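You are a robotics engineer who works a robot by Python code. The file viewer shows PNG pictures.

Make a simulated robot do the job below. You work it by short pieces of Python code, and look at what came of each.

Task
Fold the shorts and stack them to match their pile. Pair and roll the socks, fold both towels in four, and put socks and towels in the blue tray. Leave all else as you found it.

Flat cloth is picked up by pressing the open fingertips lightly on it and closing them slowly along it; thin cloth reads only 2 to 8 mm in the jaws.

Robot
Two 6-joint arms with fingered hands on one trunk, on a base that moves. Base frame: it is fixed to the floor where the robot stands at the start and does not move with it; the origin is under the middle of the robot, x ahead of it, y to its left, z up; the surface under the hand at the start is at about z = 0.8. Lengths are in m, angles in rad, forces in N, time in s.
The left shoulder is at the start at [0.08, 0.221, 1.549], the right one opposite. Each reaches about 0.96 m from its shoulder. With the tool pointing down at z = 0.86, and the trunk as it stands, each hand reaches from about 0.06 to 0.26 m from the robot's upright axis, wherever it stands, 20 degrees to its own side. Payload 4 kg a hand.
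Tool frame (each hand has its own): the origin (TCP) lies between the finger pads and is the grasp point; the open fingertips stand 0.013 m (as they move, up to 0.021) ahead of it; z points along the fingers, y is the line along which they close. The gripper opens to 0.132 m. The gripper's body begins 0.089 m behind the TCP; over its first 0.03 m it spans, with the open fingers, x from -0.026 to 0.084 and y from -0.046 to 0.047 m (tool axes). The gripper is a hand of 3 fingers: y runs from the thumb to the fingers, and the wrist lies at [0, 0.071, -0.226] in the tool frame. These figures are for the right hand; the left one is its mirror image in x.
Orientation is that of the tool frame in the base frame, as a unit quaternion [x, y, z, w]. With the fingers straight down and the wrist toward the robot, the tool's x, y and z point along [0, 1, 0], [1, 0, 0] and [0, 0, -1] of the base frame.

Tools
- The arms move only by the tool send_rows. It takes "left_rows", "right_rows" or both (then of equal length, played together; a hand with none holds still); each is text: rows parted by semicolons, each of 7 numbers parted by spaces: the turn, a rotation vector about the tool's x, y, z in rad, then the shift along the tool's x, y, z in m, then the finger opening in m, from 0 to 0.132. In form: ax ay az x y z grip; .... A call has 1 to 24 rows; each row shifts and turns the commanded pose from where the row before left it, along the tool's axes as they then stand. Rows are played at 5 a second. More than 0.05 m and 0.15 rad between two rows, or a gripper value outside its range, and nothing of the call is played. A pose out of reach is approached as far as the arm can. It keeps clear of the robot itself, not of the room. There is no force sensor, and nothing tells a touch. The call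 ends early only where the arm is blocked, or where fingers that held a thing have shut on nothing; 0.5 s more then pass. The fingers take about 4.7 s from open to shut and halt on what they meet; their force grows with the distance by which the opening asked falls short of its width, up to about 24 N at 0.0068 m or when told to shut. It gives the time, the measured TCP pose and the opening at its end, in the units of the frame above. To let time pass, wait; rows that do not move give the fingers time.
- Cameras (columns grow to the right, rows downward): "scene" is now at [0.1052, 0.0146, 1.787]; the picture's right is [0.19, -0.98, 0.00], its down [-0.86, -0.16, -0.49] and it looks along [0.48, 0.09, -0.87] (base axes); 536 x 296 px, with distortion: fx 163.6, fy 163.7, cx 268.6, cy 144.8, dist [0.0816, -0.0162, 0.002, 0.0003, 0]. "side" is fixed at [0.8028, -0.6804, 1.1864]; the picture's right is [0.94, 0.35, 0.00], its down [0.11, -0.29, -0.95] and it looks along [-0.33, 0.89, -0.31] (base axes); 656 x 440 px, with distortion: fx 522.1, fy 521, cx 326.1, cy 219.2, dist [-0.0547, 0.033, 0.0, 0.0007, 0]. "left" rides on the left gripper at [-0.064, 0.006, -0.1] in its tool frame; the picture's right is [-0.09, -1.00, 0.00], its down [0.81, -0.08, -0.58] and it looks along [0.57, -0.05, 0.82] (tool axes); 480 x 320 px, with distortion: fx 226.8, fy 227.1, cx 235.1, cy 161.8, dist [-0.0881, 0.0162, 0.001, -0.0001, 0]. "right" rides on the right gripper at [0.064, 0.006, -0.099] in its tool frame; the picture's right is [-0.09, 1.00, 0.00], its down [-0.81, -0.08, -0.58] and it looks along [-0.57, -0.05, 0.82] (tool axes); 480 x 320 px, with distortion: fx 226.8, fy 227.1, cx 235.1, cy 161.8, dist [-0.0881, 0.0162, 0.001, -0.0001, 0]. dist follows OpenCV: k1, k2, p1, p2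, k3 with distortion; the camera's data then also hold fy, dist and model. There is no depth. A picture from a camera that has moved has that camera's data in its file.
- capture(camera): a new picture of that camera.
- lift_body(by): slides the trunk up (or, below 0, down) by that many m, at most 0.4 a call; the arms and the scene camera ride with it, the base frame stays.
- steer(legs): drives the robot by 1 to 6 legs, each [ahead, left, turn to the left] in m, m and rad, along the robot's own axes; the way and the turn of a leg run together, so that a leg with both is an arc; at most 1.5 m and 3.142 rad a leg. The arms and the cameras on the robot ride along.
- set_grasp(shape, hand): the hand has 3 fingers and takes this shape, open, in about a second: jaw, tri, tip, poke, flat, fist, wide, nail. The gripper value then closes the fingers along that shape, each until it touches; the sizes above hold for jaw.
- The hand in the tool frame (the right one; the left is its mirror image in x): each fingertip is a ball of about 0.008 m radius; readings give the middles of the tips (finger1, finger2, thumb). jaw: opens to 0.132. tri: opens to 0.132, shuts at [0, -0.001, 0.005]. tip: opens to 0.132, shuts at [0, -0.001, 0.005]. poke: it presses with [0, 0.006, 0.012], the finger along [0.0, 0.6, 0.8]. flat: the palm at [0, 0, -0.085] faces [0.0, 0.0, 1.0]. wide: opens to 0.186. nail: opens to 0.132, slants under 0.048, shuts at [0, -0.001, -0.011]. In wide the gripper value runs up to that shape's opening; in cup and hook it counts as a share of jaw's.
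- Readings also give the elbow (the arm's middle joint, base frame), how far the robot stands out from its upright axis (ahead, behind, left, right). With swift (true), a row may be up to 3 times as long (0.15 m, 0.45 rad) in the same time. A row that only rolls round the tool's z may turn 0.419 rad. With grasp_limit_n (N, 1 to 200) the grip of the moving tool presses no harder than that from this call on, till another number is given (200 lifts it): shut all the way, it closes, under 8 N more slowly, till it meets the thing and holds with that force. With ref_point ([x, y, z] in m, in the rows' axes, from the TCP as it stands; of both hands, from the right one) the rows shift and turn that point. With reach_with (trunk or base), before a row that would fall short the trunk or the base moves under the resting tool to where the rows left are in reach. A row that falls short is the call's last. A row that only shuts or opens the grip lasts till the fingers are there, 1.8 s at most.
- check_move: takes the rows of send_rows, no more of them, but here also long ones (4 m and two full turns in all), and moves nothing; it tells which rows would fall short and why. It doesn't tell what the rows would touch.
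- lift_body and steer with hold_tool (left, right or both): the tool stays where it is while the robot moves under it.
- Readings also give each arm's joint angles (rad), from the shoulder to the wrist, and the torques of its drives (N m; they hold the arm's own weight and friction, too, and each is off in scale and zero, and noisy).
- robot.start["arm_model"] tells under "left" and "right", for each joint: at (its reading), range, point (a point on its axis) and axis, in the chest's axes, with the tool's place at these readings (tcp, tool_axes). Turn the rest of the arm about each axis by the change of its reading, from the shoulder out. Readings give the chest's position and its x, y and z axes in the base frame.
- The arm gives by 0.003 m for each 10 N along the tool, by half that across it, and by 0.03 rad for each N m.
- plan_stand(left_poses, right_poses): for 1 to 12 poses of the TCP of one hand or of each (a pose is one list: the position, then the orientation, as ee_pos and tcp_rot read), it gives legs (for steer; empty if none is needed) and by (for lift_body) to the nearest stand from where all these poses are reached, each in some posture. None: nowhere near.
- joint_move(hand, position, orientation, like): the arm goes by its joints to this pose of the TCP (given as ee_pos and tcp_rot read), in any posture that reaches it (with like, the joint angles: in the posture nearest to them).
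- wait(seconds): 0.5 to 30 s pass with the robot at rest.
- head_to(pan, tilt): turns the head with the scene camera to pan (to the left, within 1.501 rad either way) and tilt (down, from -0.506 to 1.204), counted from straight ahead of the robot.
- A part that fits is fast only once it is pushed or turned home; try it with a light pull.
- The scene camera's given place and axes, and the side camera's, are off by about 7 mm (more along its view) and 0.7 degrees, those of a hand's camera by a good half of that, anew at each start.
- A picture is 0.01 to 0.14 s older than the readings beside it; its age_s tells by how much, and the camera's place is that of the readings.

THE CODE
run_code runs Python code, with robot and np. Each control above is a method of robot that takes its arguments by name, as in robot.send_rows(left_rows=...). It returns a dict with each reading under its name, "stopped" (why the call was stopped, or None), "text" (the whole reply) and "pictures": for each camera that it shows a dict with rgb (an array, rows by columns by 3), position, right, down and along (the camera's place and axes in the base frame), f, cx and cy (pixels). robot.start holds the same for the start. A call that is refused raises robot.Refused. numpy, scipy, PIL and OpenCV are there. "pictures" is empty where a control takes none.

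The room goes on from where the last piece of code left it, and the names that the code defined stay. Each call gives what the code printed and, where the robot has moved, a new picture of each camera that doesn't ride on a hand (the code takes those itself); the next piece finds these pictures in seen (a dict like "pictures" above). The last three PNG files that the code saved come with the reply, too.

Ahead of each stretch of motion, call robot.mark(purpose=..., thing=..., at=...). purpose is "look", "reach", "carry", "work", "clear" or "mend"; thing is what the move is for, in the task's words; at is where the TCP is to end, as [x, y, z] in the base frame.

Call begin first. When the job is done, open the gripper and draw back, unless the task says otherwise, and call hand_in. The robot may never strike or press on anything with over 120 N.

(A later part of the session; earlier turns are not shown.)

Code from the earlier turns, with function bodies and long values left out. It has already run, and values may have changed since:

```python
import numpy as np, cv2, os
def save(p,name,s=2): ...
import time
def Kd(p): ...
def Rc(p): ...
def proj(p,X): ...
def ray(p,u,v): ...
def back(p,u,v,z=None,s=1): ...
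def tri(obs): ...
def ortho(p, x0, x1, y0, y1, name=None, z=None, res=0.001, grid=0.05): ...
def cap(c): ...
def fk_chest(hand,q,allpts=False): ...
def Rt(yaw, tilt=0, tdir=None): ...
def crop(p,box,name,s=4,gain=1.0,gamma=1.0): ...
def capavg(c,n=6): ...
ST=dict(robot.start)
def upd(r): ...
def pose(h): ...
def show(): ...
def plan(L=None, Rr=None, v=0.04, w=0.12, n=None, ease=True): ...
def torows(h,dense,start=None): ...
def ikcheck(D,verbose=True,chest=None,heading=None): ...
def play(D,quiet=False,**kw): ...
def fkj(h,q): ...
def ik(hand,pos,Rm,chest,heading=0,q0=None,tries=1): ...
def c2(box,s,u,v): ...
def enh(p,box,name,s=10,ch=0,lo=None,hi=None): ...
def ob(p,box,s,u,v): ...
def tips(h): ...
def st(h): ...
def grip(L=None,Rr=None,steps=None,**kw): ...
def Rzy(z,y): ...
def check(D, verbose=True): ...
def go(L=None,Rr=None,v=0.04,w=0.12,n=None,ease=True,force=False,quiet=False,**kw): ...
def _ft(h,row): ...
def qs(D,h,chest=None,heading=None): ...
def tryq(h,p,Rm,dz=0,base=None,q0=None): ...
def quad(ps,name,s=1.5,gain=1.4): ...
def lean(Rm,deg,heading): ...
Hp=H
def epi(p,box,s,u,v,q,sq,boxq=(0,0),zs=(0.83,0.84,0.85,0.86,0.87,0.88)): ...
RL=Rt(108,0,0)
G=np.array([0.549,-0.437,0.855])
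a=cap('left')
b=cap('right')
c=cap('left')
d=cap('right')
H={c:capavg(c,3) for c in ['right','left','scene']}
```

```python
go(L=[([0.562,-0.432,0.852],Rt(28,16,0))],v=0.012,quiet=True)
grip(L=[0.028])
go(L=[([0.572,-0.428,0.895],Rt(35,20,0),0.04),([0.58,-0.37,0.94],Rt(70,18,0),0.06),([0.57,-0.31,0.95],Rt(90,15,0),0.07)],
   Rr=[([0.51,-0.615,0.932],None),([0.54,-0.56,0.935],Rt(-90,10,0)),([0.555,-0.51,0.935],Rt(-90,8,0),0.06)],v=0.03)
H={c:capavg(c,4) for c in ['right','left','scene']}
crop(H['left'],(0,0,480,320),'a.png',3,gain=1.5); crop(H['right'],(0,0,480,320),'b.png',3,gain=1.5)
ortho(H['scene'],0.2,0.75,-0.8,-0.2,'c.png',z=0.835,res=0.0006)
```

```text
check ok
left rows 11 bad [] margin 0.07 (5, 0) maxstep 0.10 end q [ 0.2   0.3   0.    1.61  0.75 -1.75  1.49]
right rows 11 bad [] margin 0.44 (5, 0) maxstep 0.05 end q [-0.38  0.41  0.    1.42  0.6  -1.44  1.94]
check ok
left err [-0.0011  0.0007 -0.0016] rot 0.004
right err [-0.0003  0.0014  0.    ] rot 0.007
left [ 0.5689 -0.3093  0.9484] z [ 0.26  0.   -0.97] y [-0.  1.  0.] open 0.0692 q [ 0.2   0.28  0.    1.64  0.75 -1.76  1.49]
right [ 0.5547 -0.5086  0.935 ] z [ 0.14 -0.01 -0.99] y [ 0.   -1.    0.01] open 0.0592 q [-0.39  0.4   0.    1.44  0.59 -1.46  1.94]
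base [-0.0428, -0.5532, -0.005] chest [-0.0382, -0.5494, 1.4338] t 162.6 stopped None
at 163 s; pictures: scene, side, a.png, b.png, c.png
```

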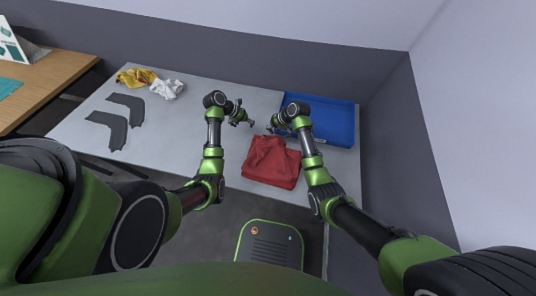

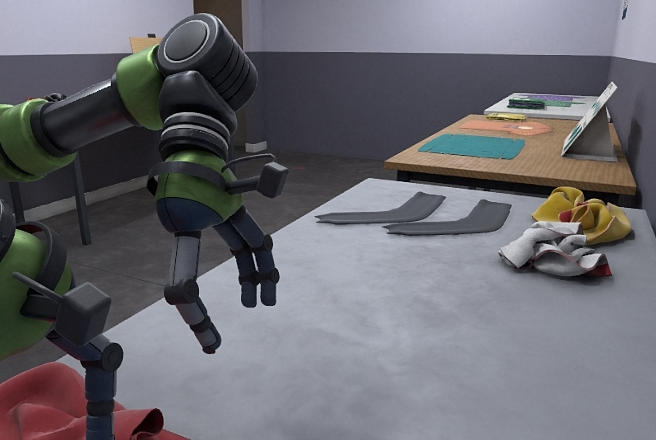

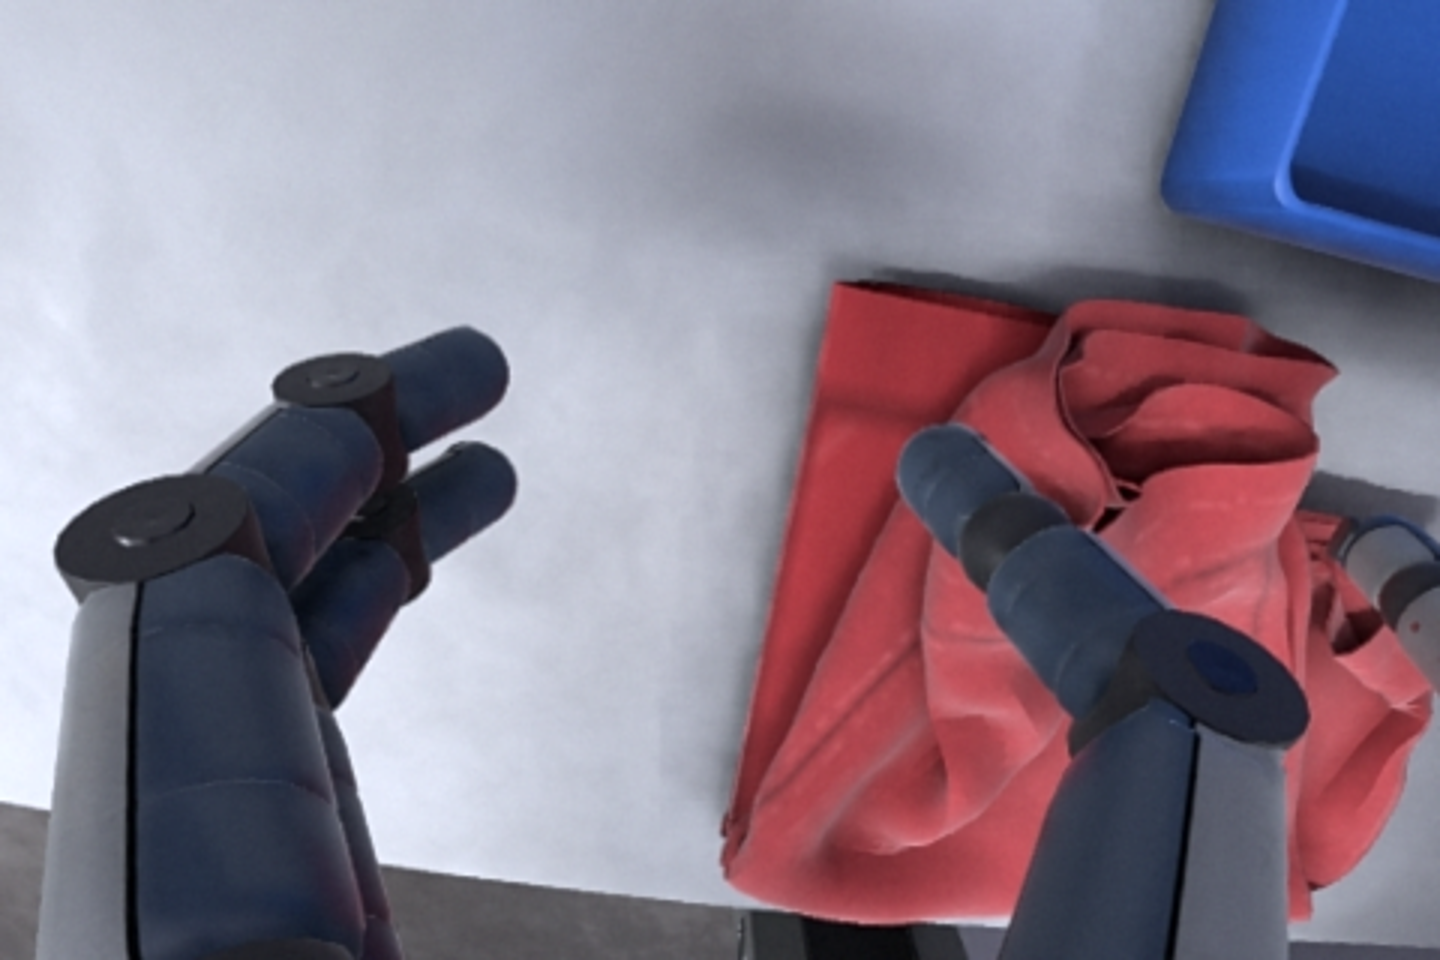

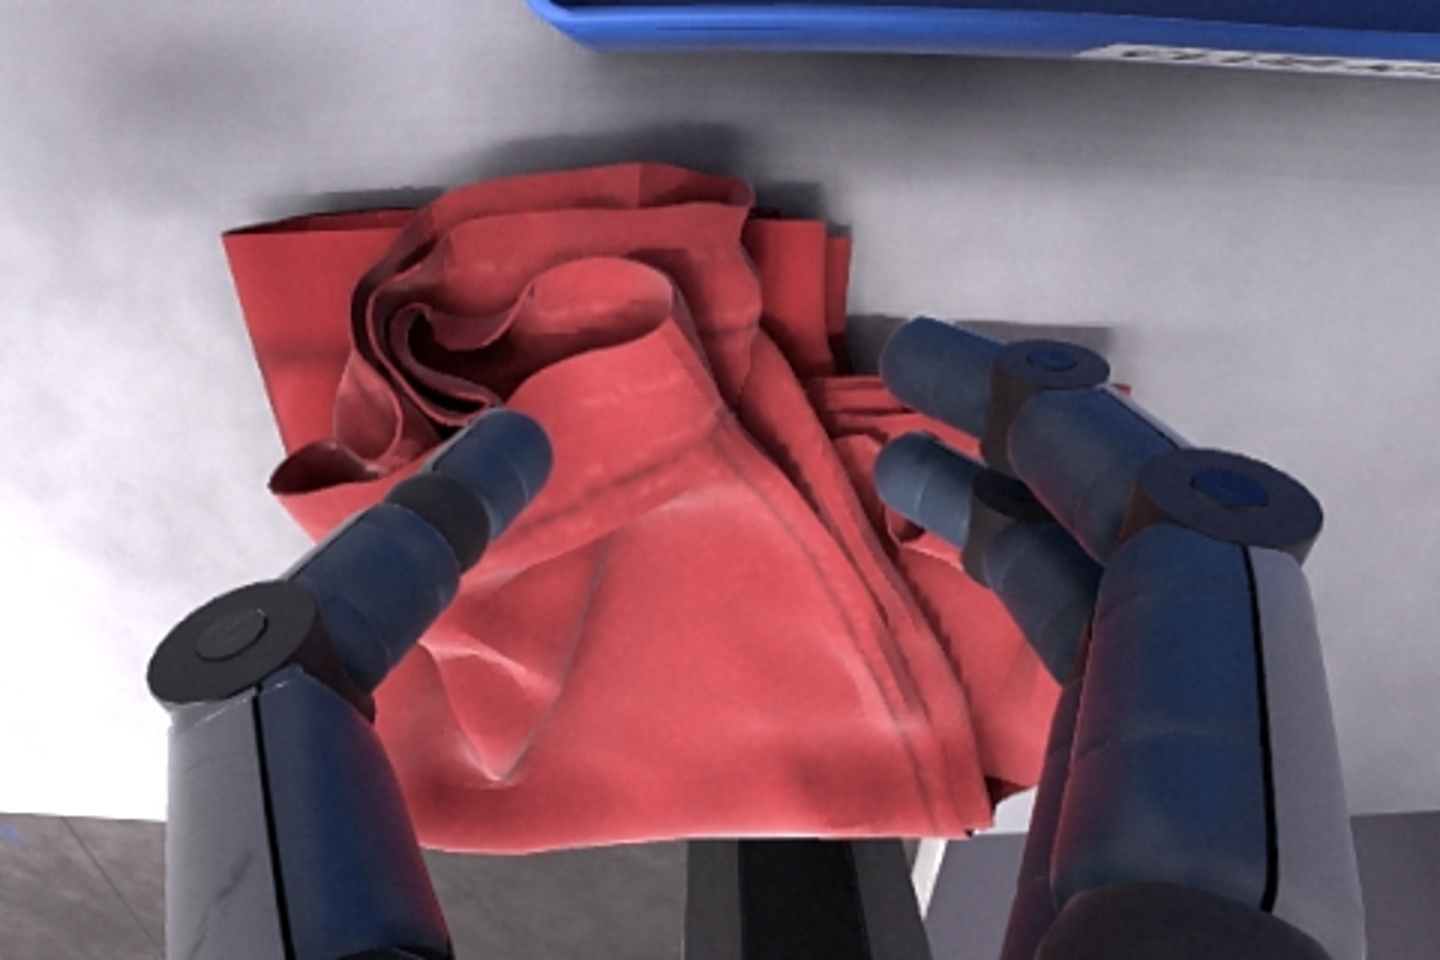

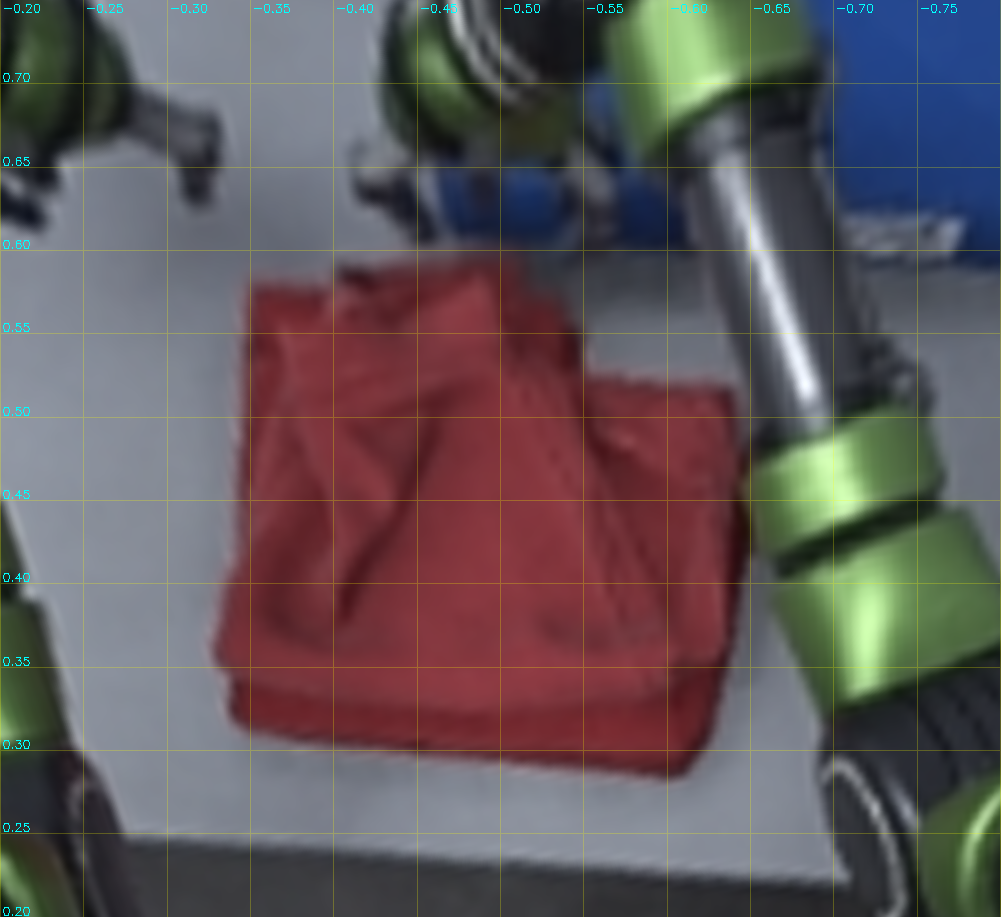

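```python
Hq=H
for nm,l,r in [('A',(1338,372),(752,195)),('B',(1316,455),(675,300)),('D1 top',(1190,383),(600,256)),('Bseam',(1282,540),(725,415)),('D2 edge',(1140,490),(510,395)),('U2 bend',(1085,335),(450,220)),('pile corner',(835,282),(223,235)),('pleat',(905,850),(497,780))]:
    print(nm,*tri([(H['left'],*l,3),(H['right'],*r,3)]))
for nm,uv in [('tip',(485,415)),('U1sp',(402,420)),('coil',(352,310)),('loop',(272,490))]:
    print(nm); epi(H['right'],(0,0),3,*uv,H['left'],3,zs=(0.85,0.865,0.88,0.895))
crop(H['right'],(80,40,300,200),'a.png',6.5,gain=1.7)
```

```text
A [ 0.58908602 -0.5220726   0.85514016] [0.001, 0.001]
B [ 0.56677417 -0.500967    0.87748676] [0.0026, 0.0026]
D1 top [ 0.5769735  -0.47865681  0.84272031] [0.0002, 0.0002]
Bseam [ 0.53340004 -0.51059883  0.86793331] [0.0017, 0.0017]
D2 edge [ 0.54551192 -0.45262436  0.86771943] [0.0006, 0.0006]
U2 bend [ 0.58982963 -0.4369892   0.84056629] [0.0011, 0.0011]
pile corner [ 0.59529124 -0.35412174  0.82223004] [0.0007, 0.0007]
pleat [ 0.3854385  -0.40841779  0.86197222] [0.0017, 0.0017]
tip
   [ 0.535 -0.437  0.85 ] [1061.  496.]
   [ 0.54  -0.443  0.865] [1105.  499.]
   [ 0.545 -0.449  0.88 ] [1155.  502.]
   [ 0.551 -0.455  0.895] [1212.  505.]
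U1sp
   [ 0.536 -0.411  0.85 ] [989. 488.]
   [ 0.541 -0.419  0.865] [1035.  491.]
   [ 0.546 -0.427  0.88 ] [1088.  494.]
   [ 0.551 -0.435  0.895] [1148.  498.]
coil
   [ 0.571 -0.406  0.85 ] [997. 386.]
   [ 0.573 -0.414  0.865] [1046.  390.]
   [ 0.576 -0.422  0.88 ] [1101.  396.]
   [ 0.578 -0.431  0.895] [1164.  402.]
loop
   [ 0.516 -0.359  0.85 ] [830. 531.]
   [ 0.523 -0.371  0.865] [880. 533.]
   [ 0.529 -0.383  0.88 ] [936. 536.]
   [ 0.536 -0.395  0.895] [1000.  538.]
at 163 s; pictures: a.png
```

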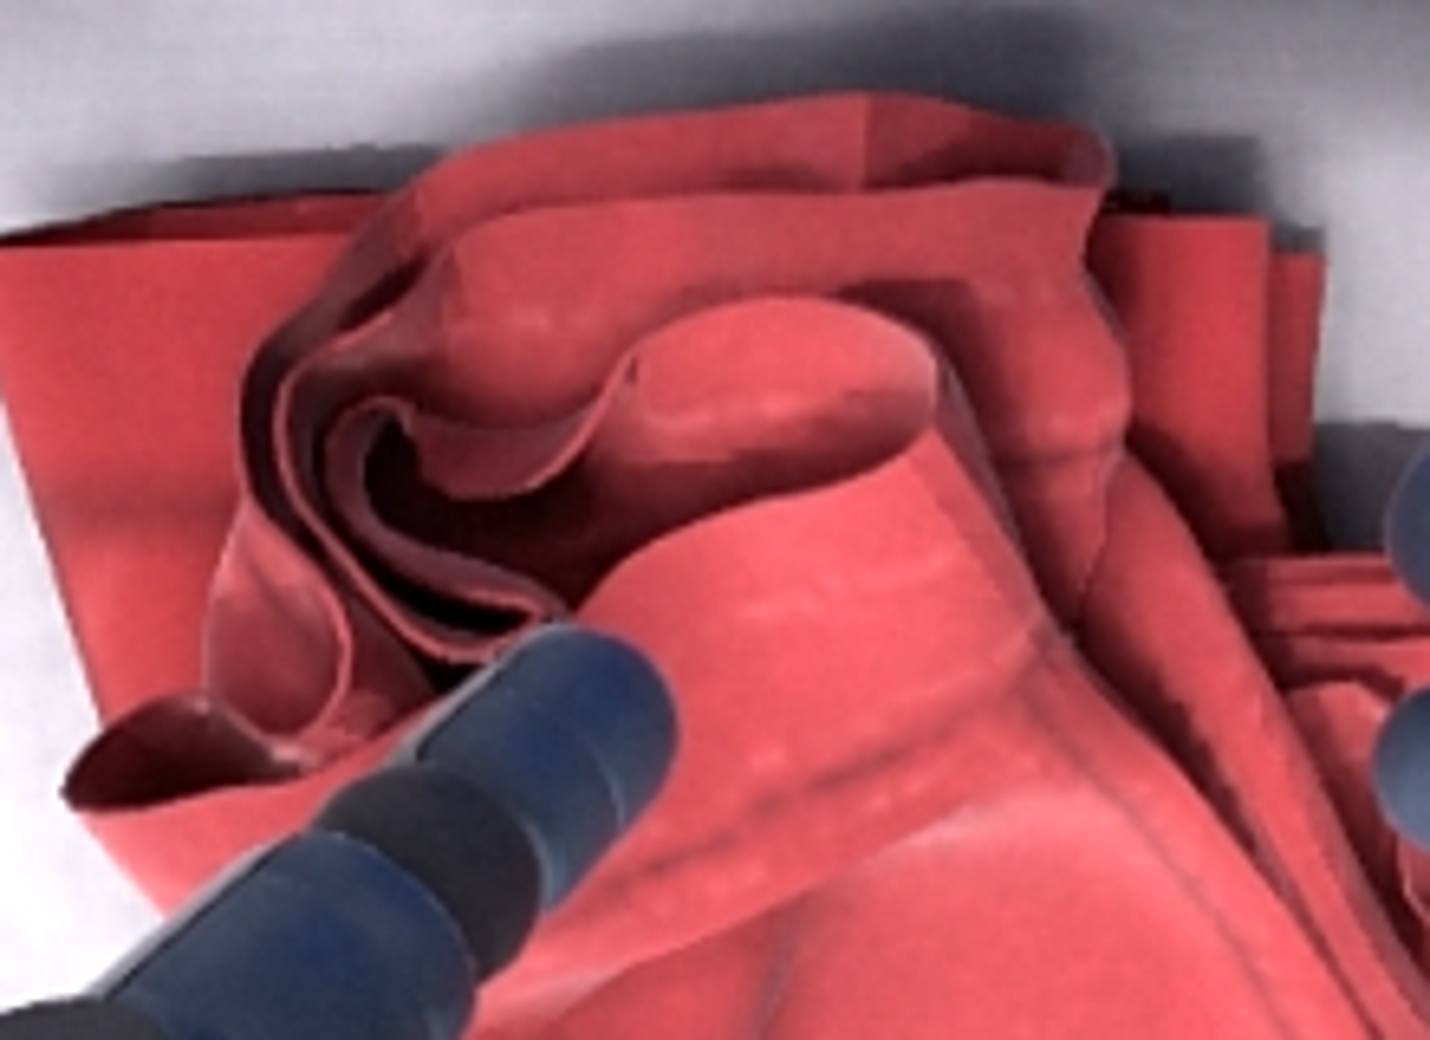

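```python
RR=Rt(-78,0,0); G=np.array([0.549,-0.502,0.865])
robot.mark(purpose='mend',thing='shorts: top waistband corner',at=[float(x) for x in G])
go(Rr=[(G+[0,0,0.035],RR,0.04),(G,RR,0.038)],v=0.02,quiet=True)
a=cap('right')
grip(Rr=[0.018,0.0]); st('right'); b=cap('right')
RR2=lean(Rt(-90,0,0),28,90)
go(Rr=[([0.528,-0.55,0.885],RR2)],L=[([0.56,-0.40,0.925],Rt(145,0,0),0.036)],v=0.02)
H={c:capavg(c,4) for c in ['right','left']}
quad([a,b],'a.png'); crop(H['left'],(0,0,480,320),'b.png',3,gain=1.6); crop(H['right'],(0,0,480,320),'c.png',3,gain=1.6)
```

```text
check ok
right tips [[0.0119, 0.0081, 0.0021], [-0.0121, 0.0085, 0.003], [0.0004, -0.0058, -0.0004]] open 0.012 tau [0.09, 14.2, -0.28, 9.69, 0.9, 0.25, 0.18]
[[ 0.5622 -0.508   0.8627]
 [ 0.5388 -0.5133  0.8617]
 [ 0.5481 -0.4967  0.8652]]
left rows 10 bad [] margin 0.29 (5, 0) maxstep 0.13 end q [-0.06  0.24  0.    1.64  0.36 -1.28  2.6 ]
right rows 10 bad [] margin 0.53 (5, 3) maxstep 0.06 end q [-0.11  0.32  0.    1.25  1.18 -1.47  1.61]
check ok
left err [ 0.0005 -0.001   0.0004] rot 0.004
right err [ 0.0004 -0.0005 -0.0002] rot 0.005
left [ 0.5605 -0.401   0.9254] z [-0.  0. -1.] y [-0.82  0.57  0.  ] open 0.0356 q [-0.06  0.24  0.    1.66  0.35 -1.29  2.61]
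right [ 0.5284 -0.5505  0.8848] z [-0.    0.47 -0.88] y [-0.   -0.88 -0.47] open 0.0104 q [-0.12  0.31  0.    1.26  1.18 -1.48  1.62]
base [-0.0428, -0.5532, -0.005] chest [-0.0382, -0.5504, 1.4338] t 168.4 stopped None
at 168 s; pictures: scene, side, a.png, b.png, c.png
```

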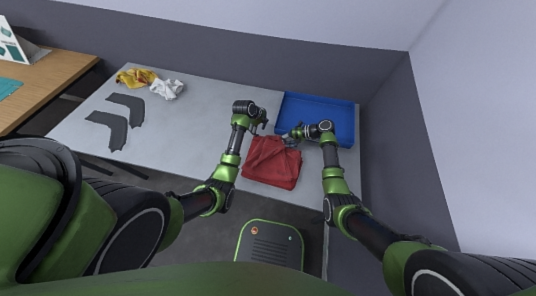

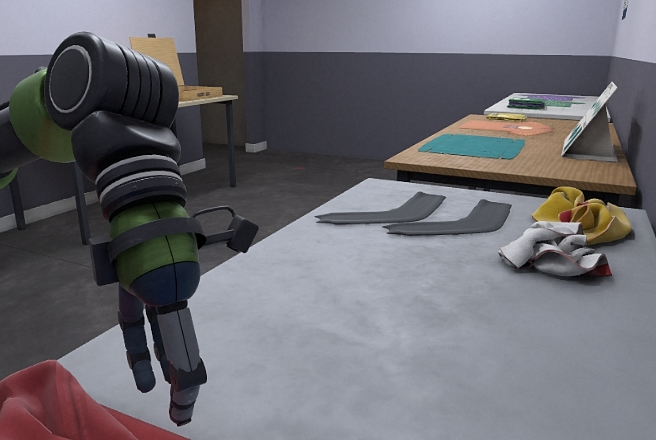

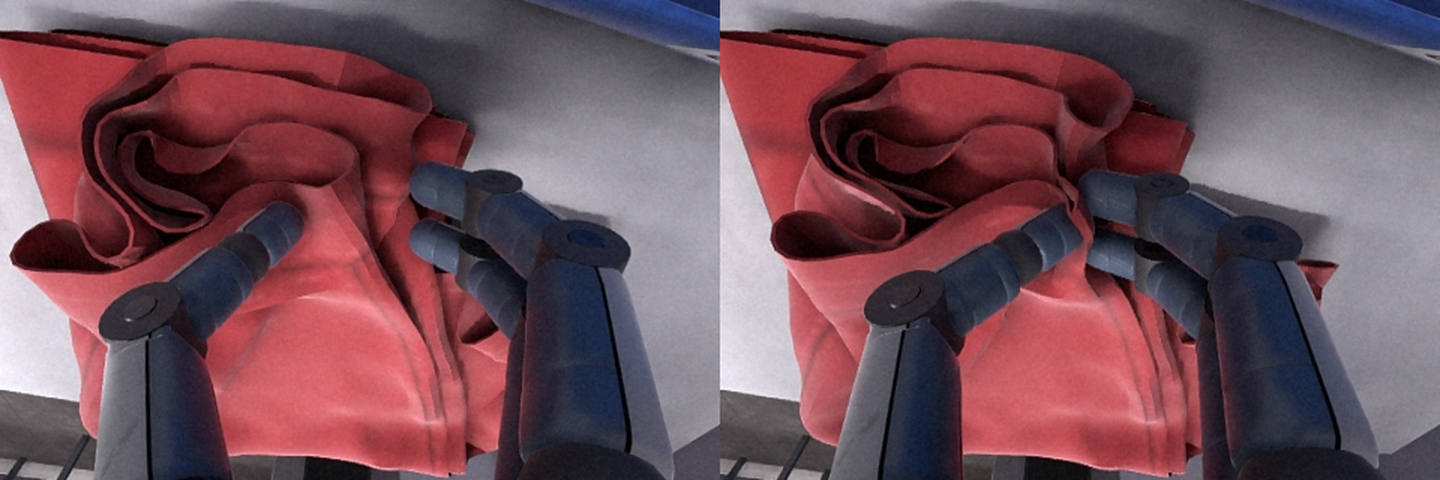

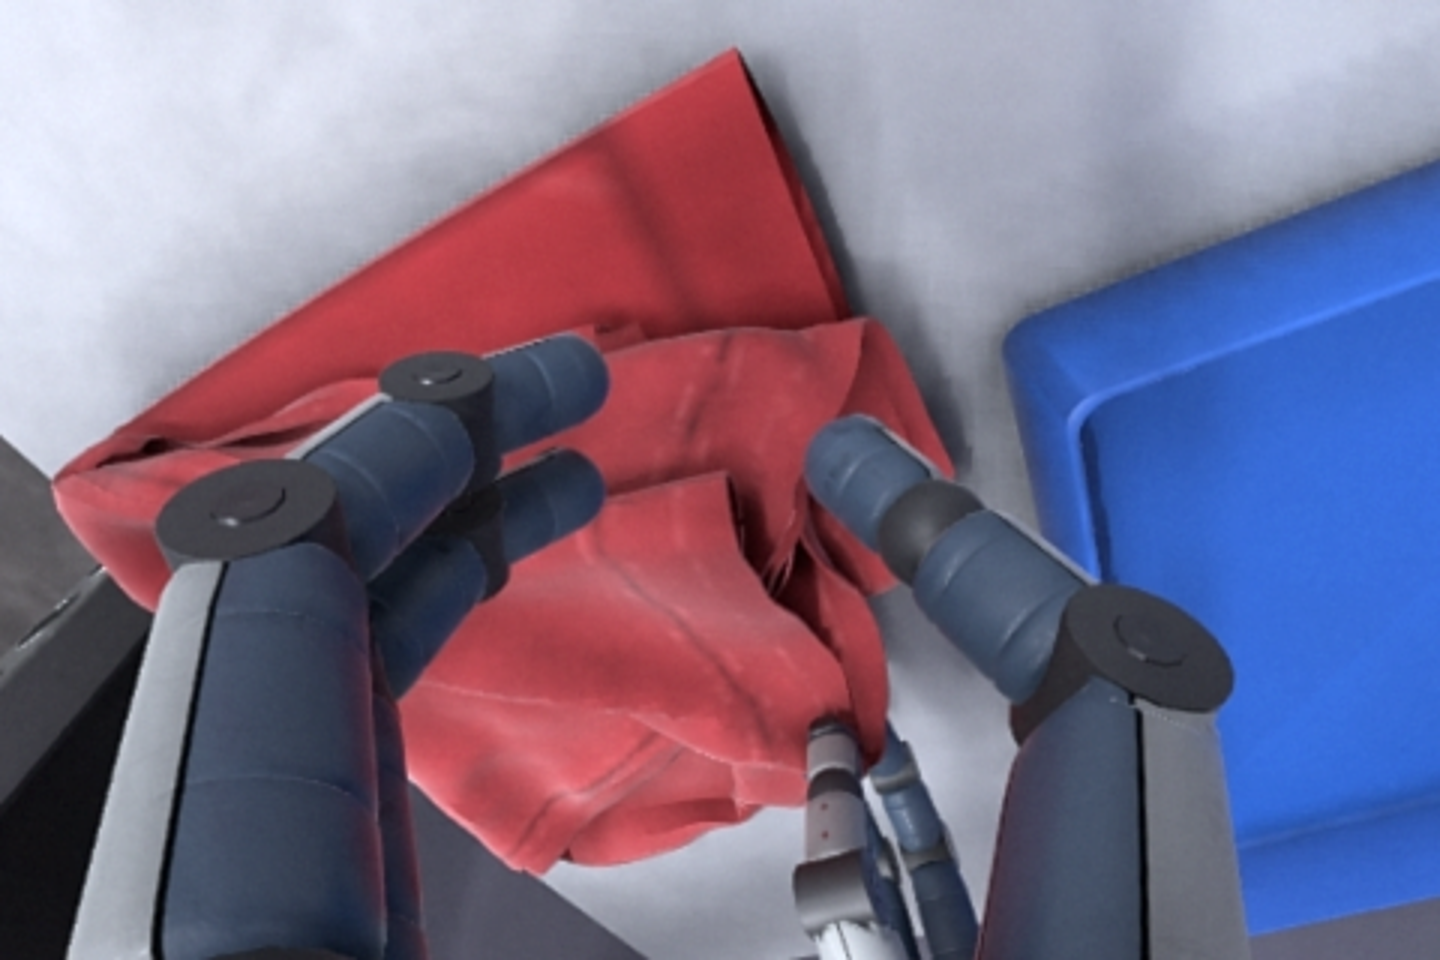

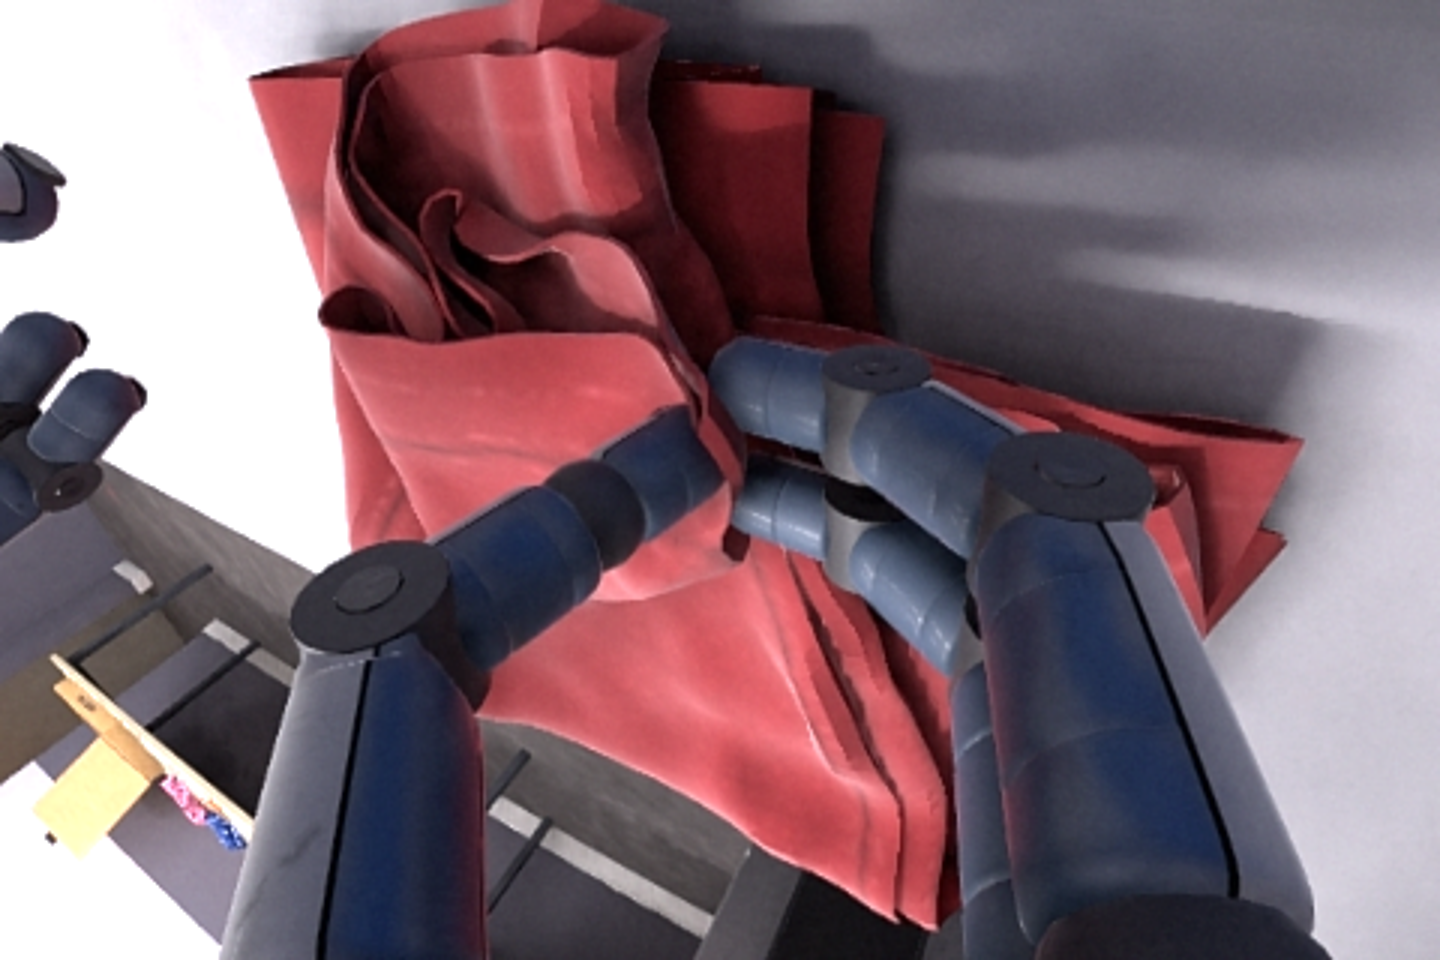

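```python
D=plan(L=[([0.56,-0.33,0.96],Rt(125,12,0),0.05),([0.53,-0.24,1.0],Rt(105,30,0),0.06),([0.52,-0.20,1.02],Rt(100,40,0),0.06)],
       Rr=[([0.525,-0.545,0.95],lean(Rt(-92,5,0),15,90)),([0.55,-0.52,1.14],Rt(-110,32,8)),([0.585,-0.50,1.365],Rt(-120,60,15))],v=[0.025,0.04,0.04])
ikcheck(D); ok=check(D)
if ok:
    robot.mark(purpose='mend',thing='shorts: lift by a waistband corner to refold',at=[0.6,0.05,1.46])
    play(D,quiet=True)
    upd(robot.lift_body(by=0.1)); show()
    H={c:cap(c) for c in ['right','left','scene','side']}
    save(H['scene'],'a.png',2.5)
```

```text
left rows 15 bad [] margin 0.34 (5, 12) maxstep 0.16 end q [ 0.55  0.06  0.    1.98  1.01 -1.66  1.24]
right rows 15 bad [] margin 0.35 (3, 14) maxstep 0.14 end q [-0.45  0.53  0.    2.22  0.31 -1.19  2.37]
check ok
left [ 0.519  -0.1993  1.1183] z [ 0.64 -0.   -0.77] y [-0.13  0.98 -0.12] open 0.0596 q [ 0.56  0.05  0.    1.99  1.01 -1.67  1.24]
right [ 0.5838 -0.4979  1.465 ] z [ 0.84  0.22 -0.5 ] y [-0.16 -0.78 -0.61] open 0.01 q [-0.46  0.53  0.    2.24  0.3  -1.2   2.37]
base [-0.0428, -0.5532, -0.005] chest [-0.039, -0.5492, 1.5336] t 173.7 stopped None
at 174 s; pictures: scene, side, a.png
```

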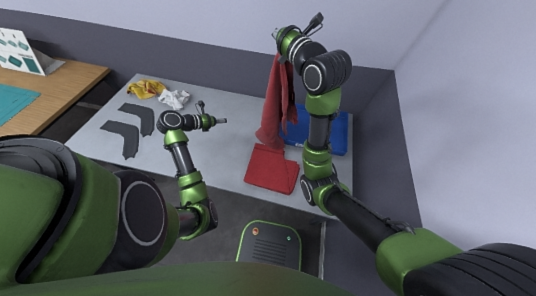

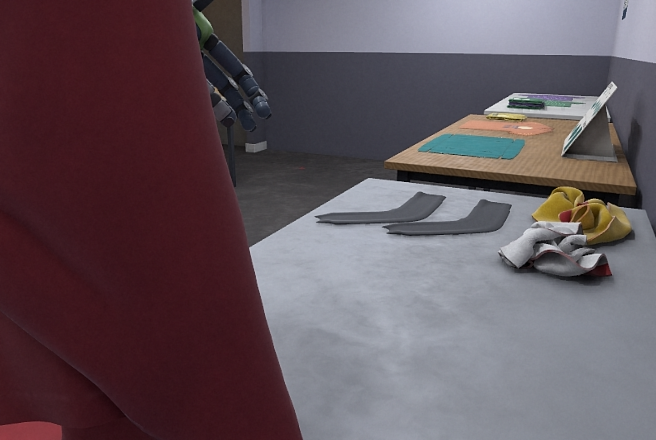

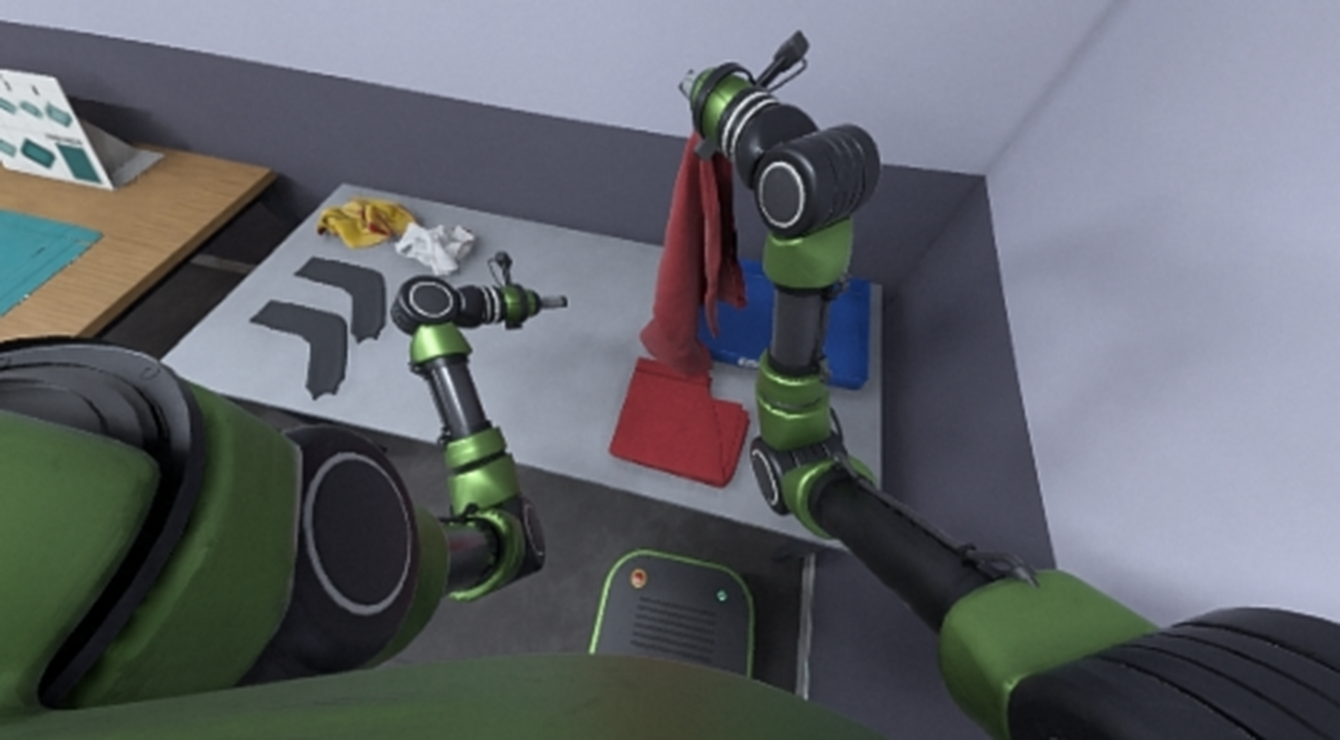

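```python
upd(robot.steer(legs=[[0.01,0.55,0.005]])); show()
time.sleep(2.0)
H={c:cap(c) for c in ['right','left','scene','side']}
crop(H['side'],(150,0,520,380),'a.png',3,gain=1.9)
crop(H['scene'],(220,20,330,170),'b.png',8,gain=1.5)
quad([H['left'],H['right']],'c.png')
```

```text
left [0.5294 0.3501 1.1191] z [ 0.64  0.   -0.77] y [-0.14  0.98 -0.11] open 0.0596 q [ 0.56  0.06  0.    1.99  1.01 -1.67  1.24]
right [0.5959 0.0519 1.4649] z [ 0.84  0.23 -0.5 ] y [-0.15 -0.78 -0.61] open 0.01 q [-0.46  0.53  0.    2.24  0.3  -1.2   2.37]
base [-0.034, -0.0055, 0.003] chest [-0.0263, -0.0045, 1.5334] t 180.4 stopped None
at 183 s; pictures: scene, side, a.png, b.png, c.png
```

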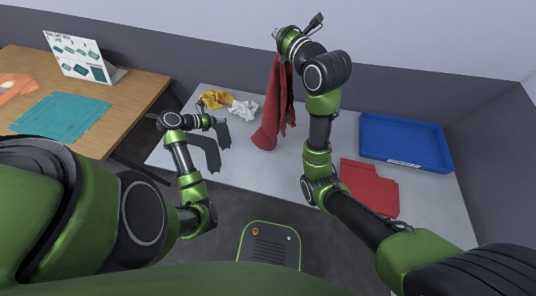

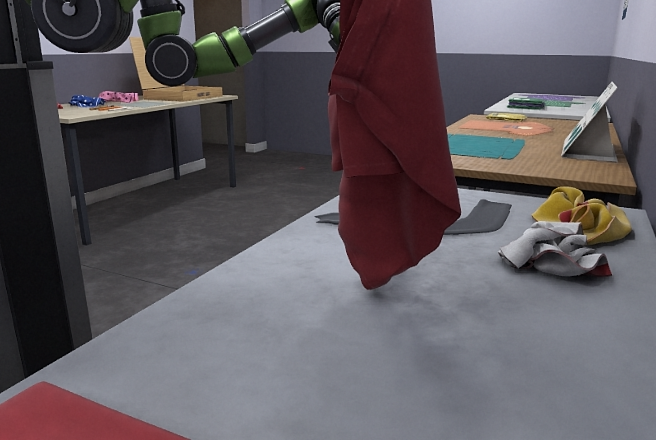

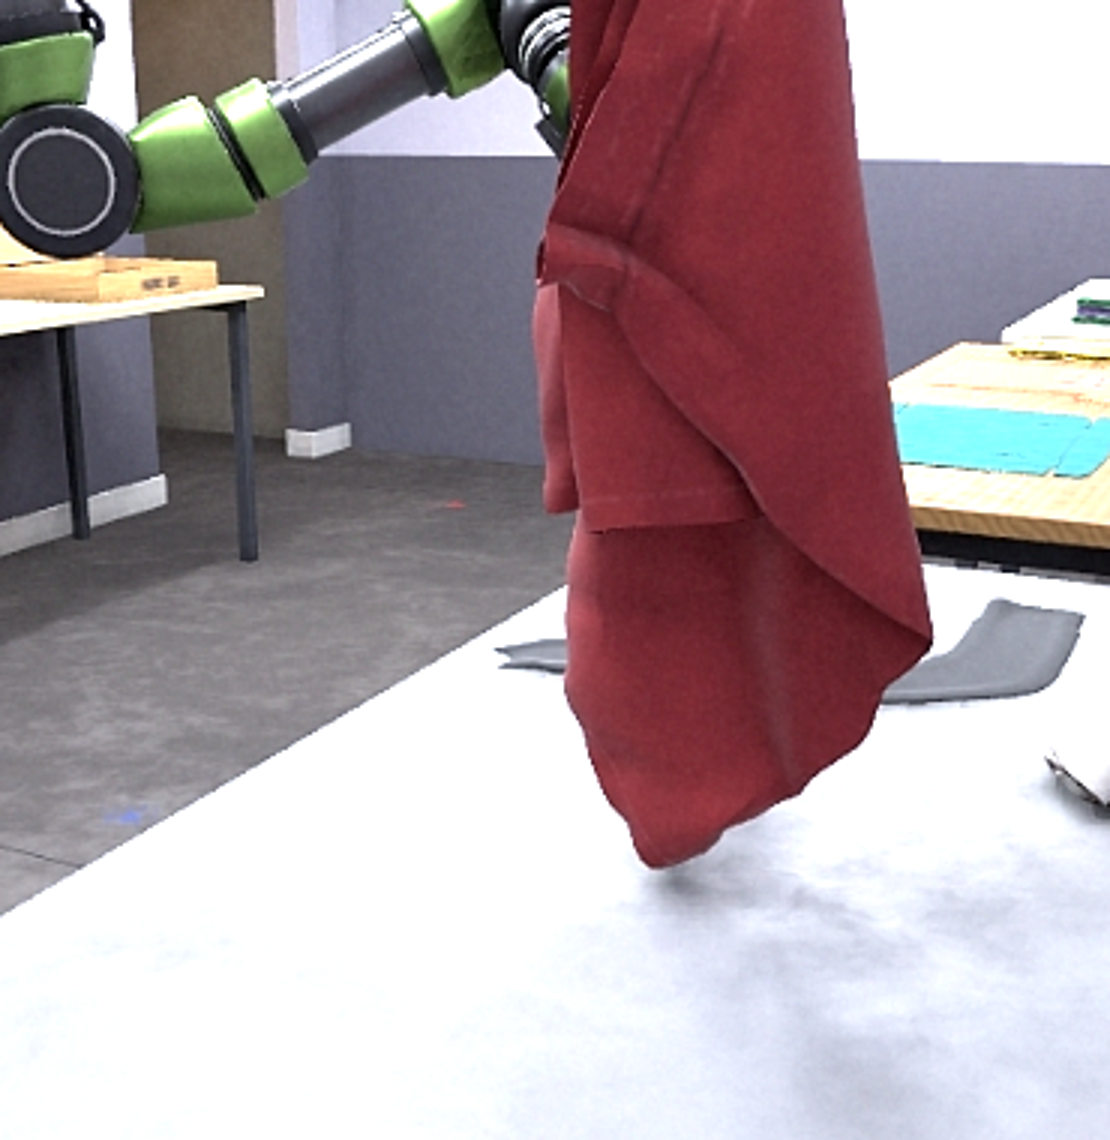

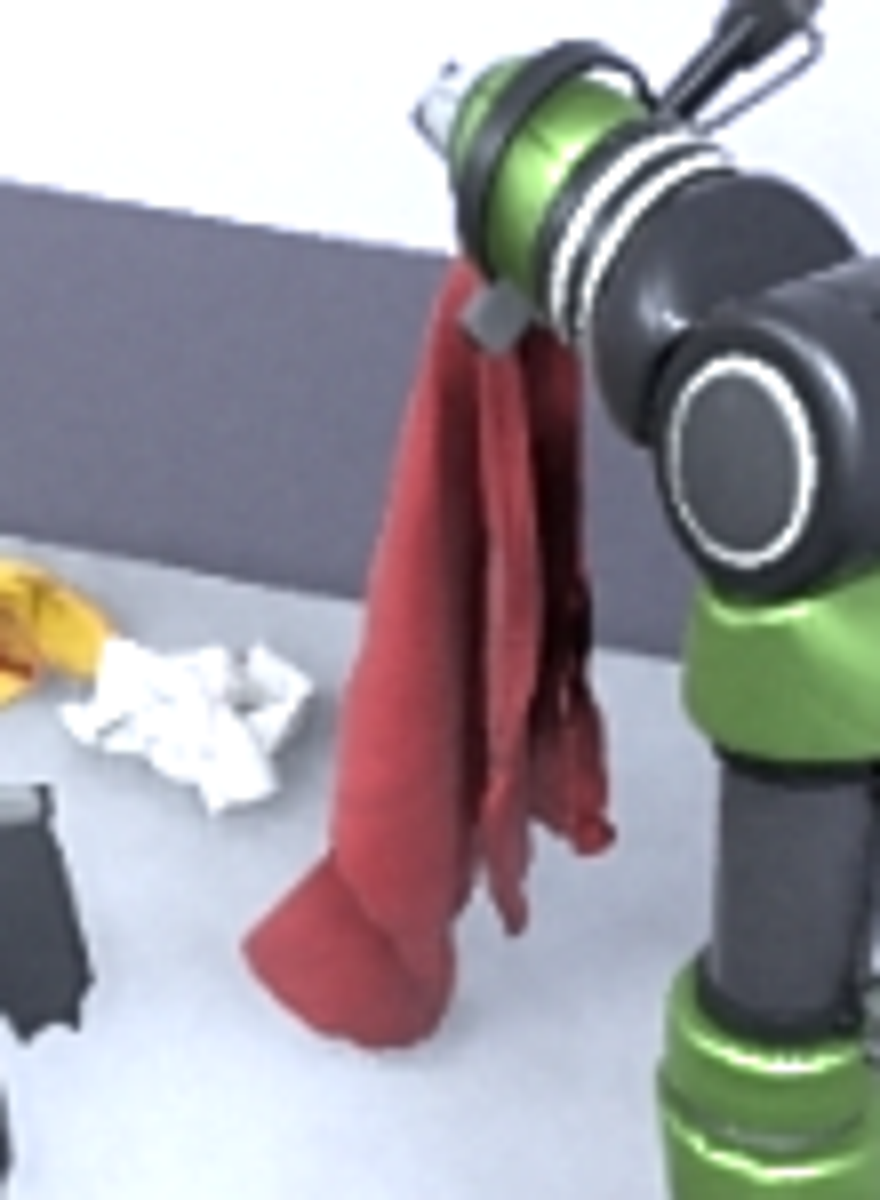

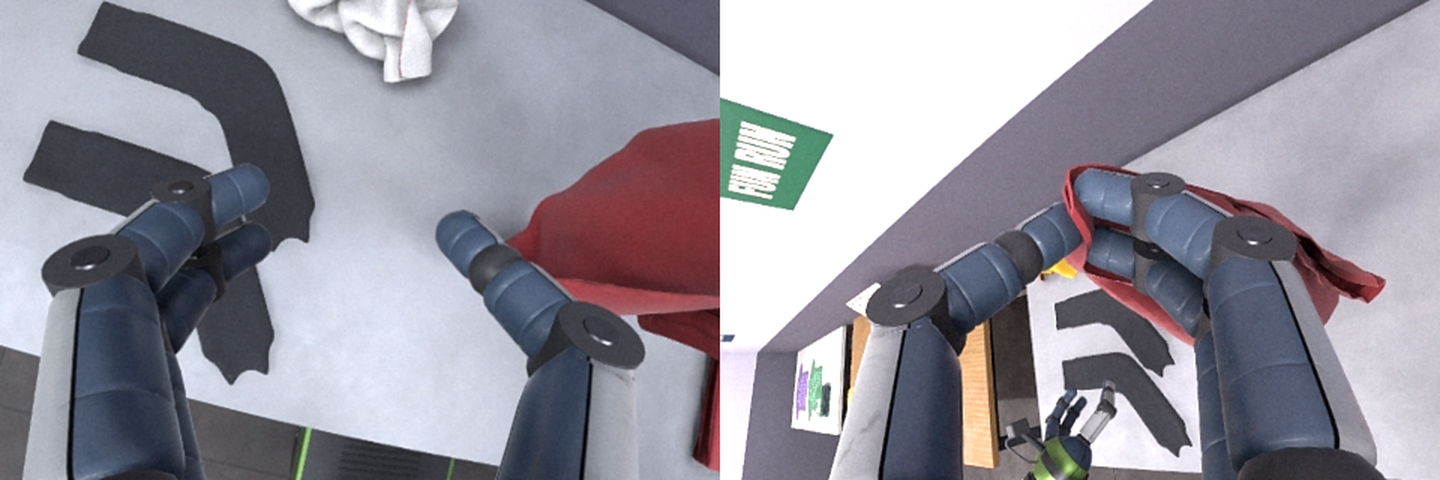

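```python
time.sleep(2.0)
H={c:cap(c) for c in ['right','scene','side']}
crop(H['side'],(290,0,420,130),'a.png',8,gain=1.9)
crop(H['right'],(360,110,480,230),'b.png',8,gain=1.5)
print(ST['right_elbow'],ST['left_elbow'])
X,e=tri([ob(H['side'],(150-7,0),3,542,280),(H['right'],660,290,1.5)]); print(X,e)
Rg=Rzy((1,-0.25,-0.65),(0.25,1,0)); tgt=X+[0.02,0,0.025]; pre=tgt-0.09*Rg[:,2]
D=plan(L=[([0.48,0.2,1.14],Rzy((1,-0.15,-0.95),(0.1,1,0))),(pre,Rg,0.06)])
ikcheck(D); check(D)
```

```text
[0.25, -0.128, 1.23] [0.1, 0.246, 1.161]
[ 0.56061871 -0.03599897  1.12989908] [0.0027, 0.0027]
left rows 11 bad [] margin 0.25 (3, 7) maxstep 0.12 end q [-0.39 -0.07  0.    2.25  0.63 -1.2   1.41]
check ok
at 186 s; pictures: scene, side, a.png, b.png
```

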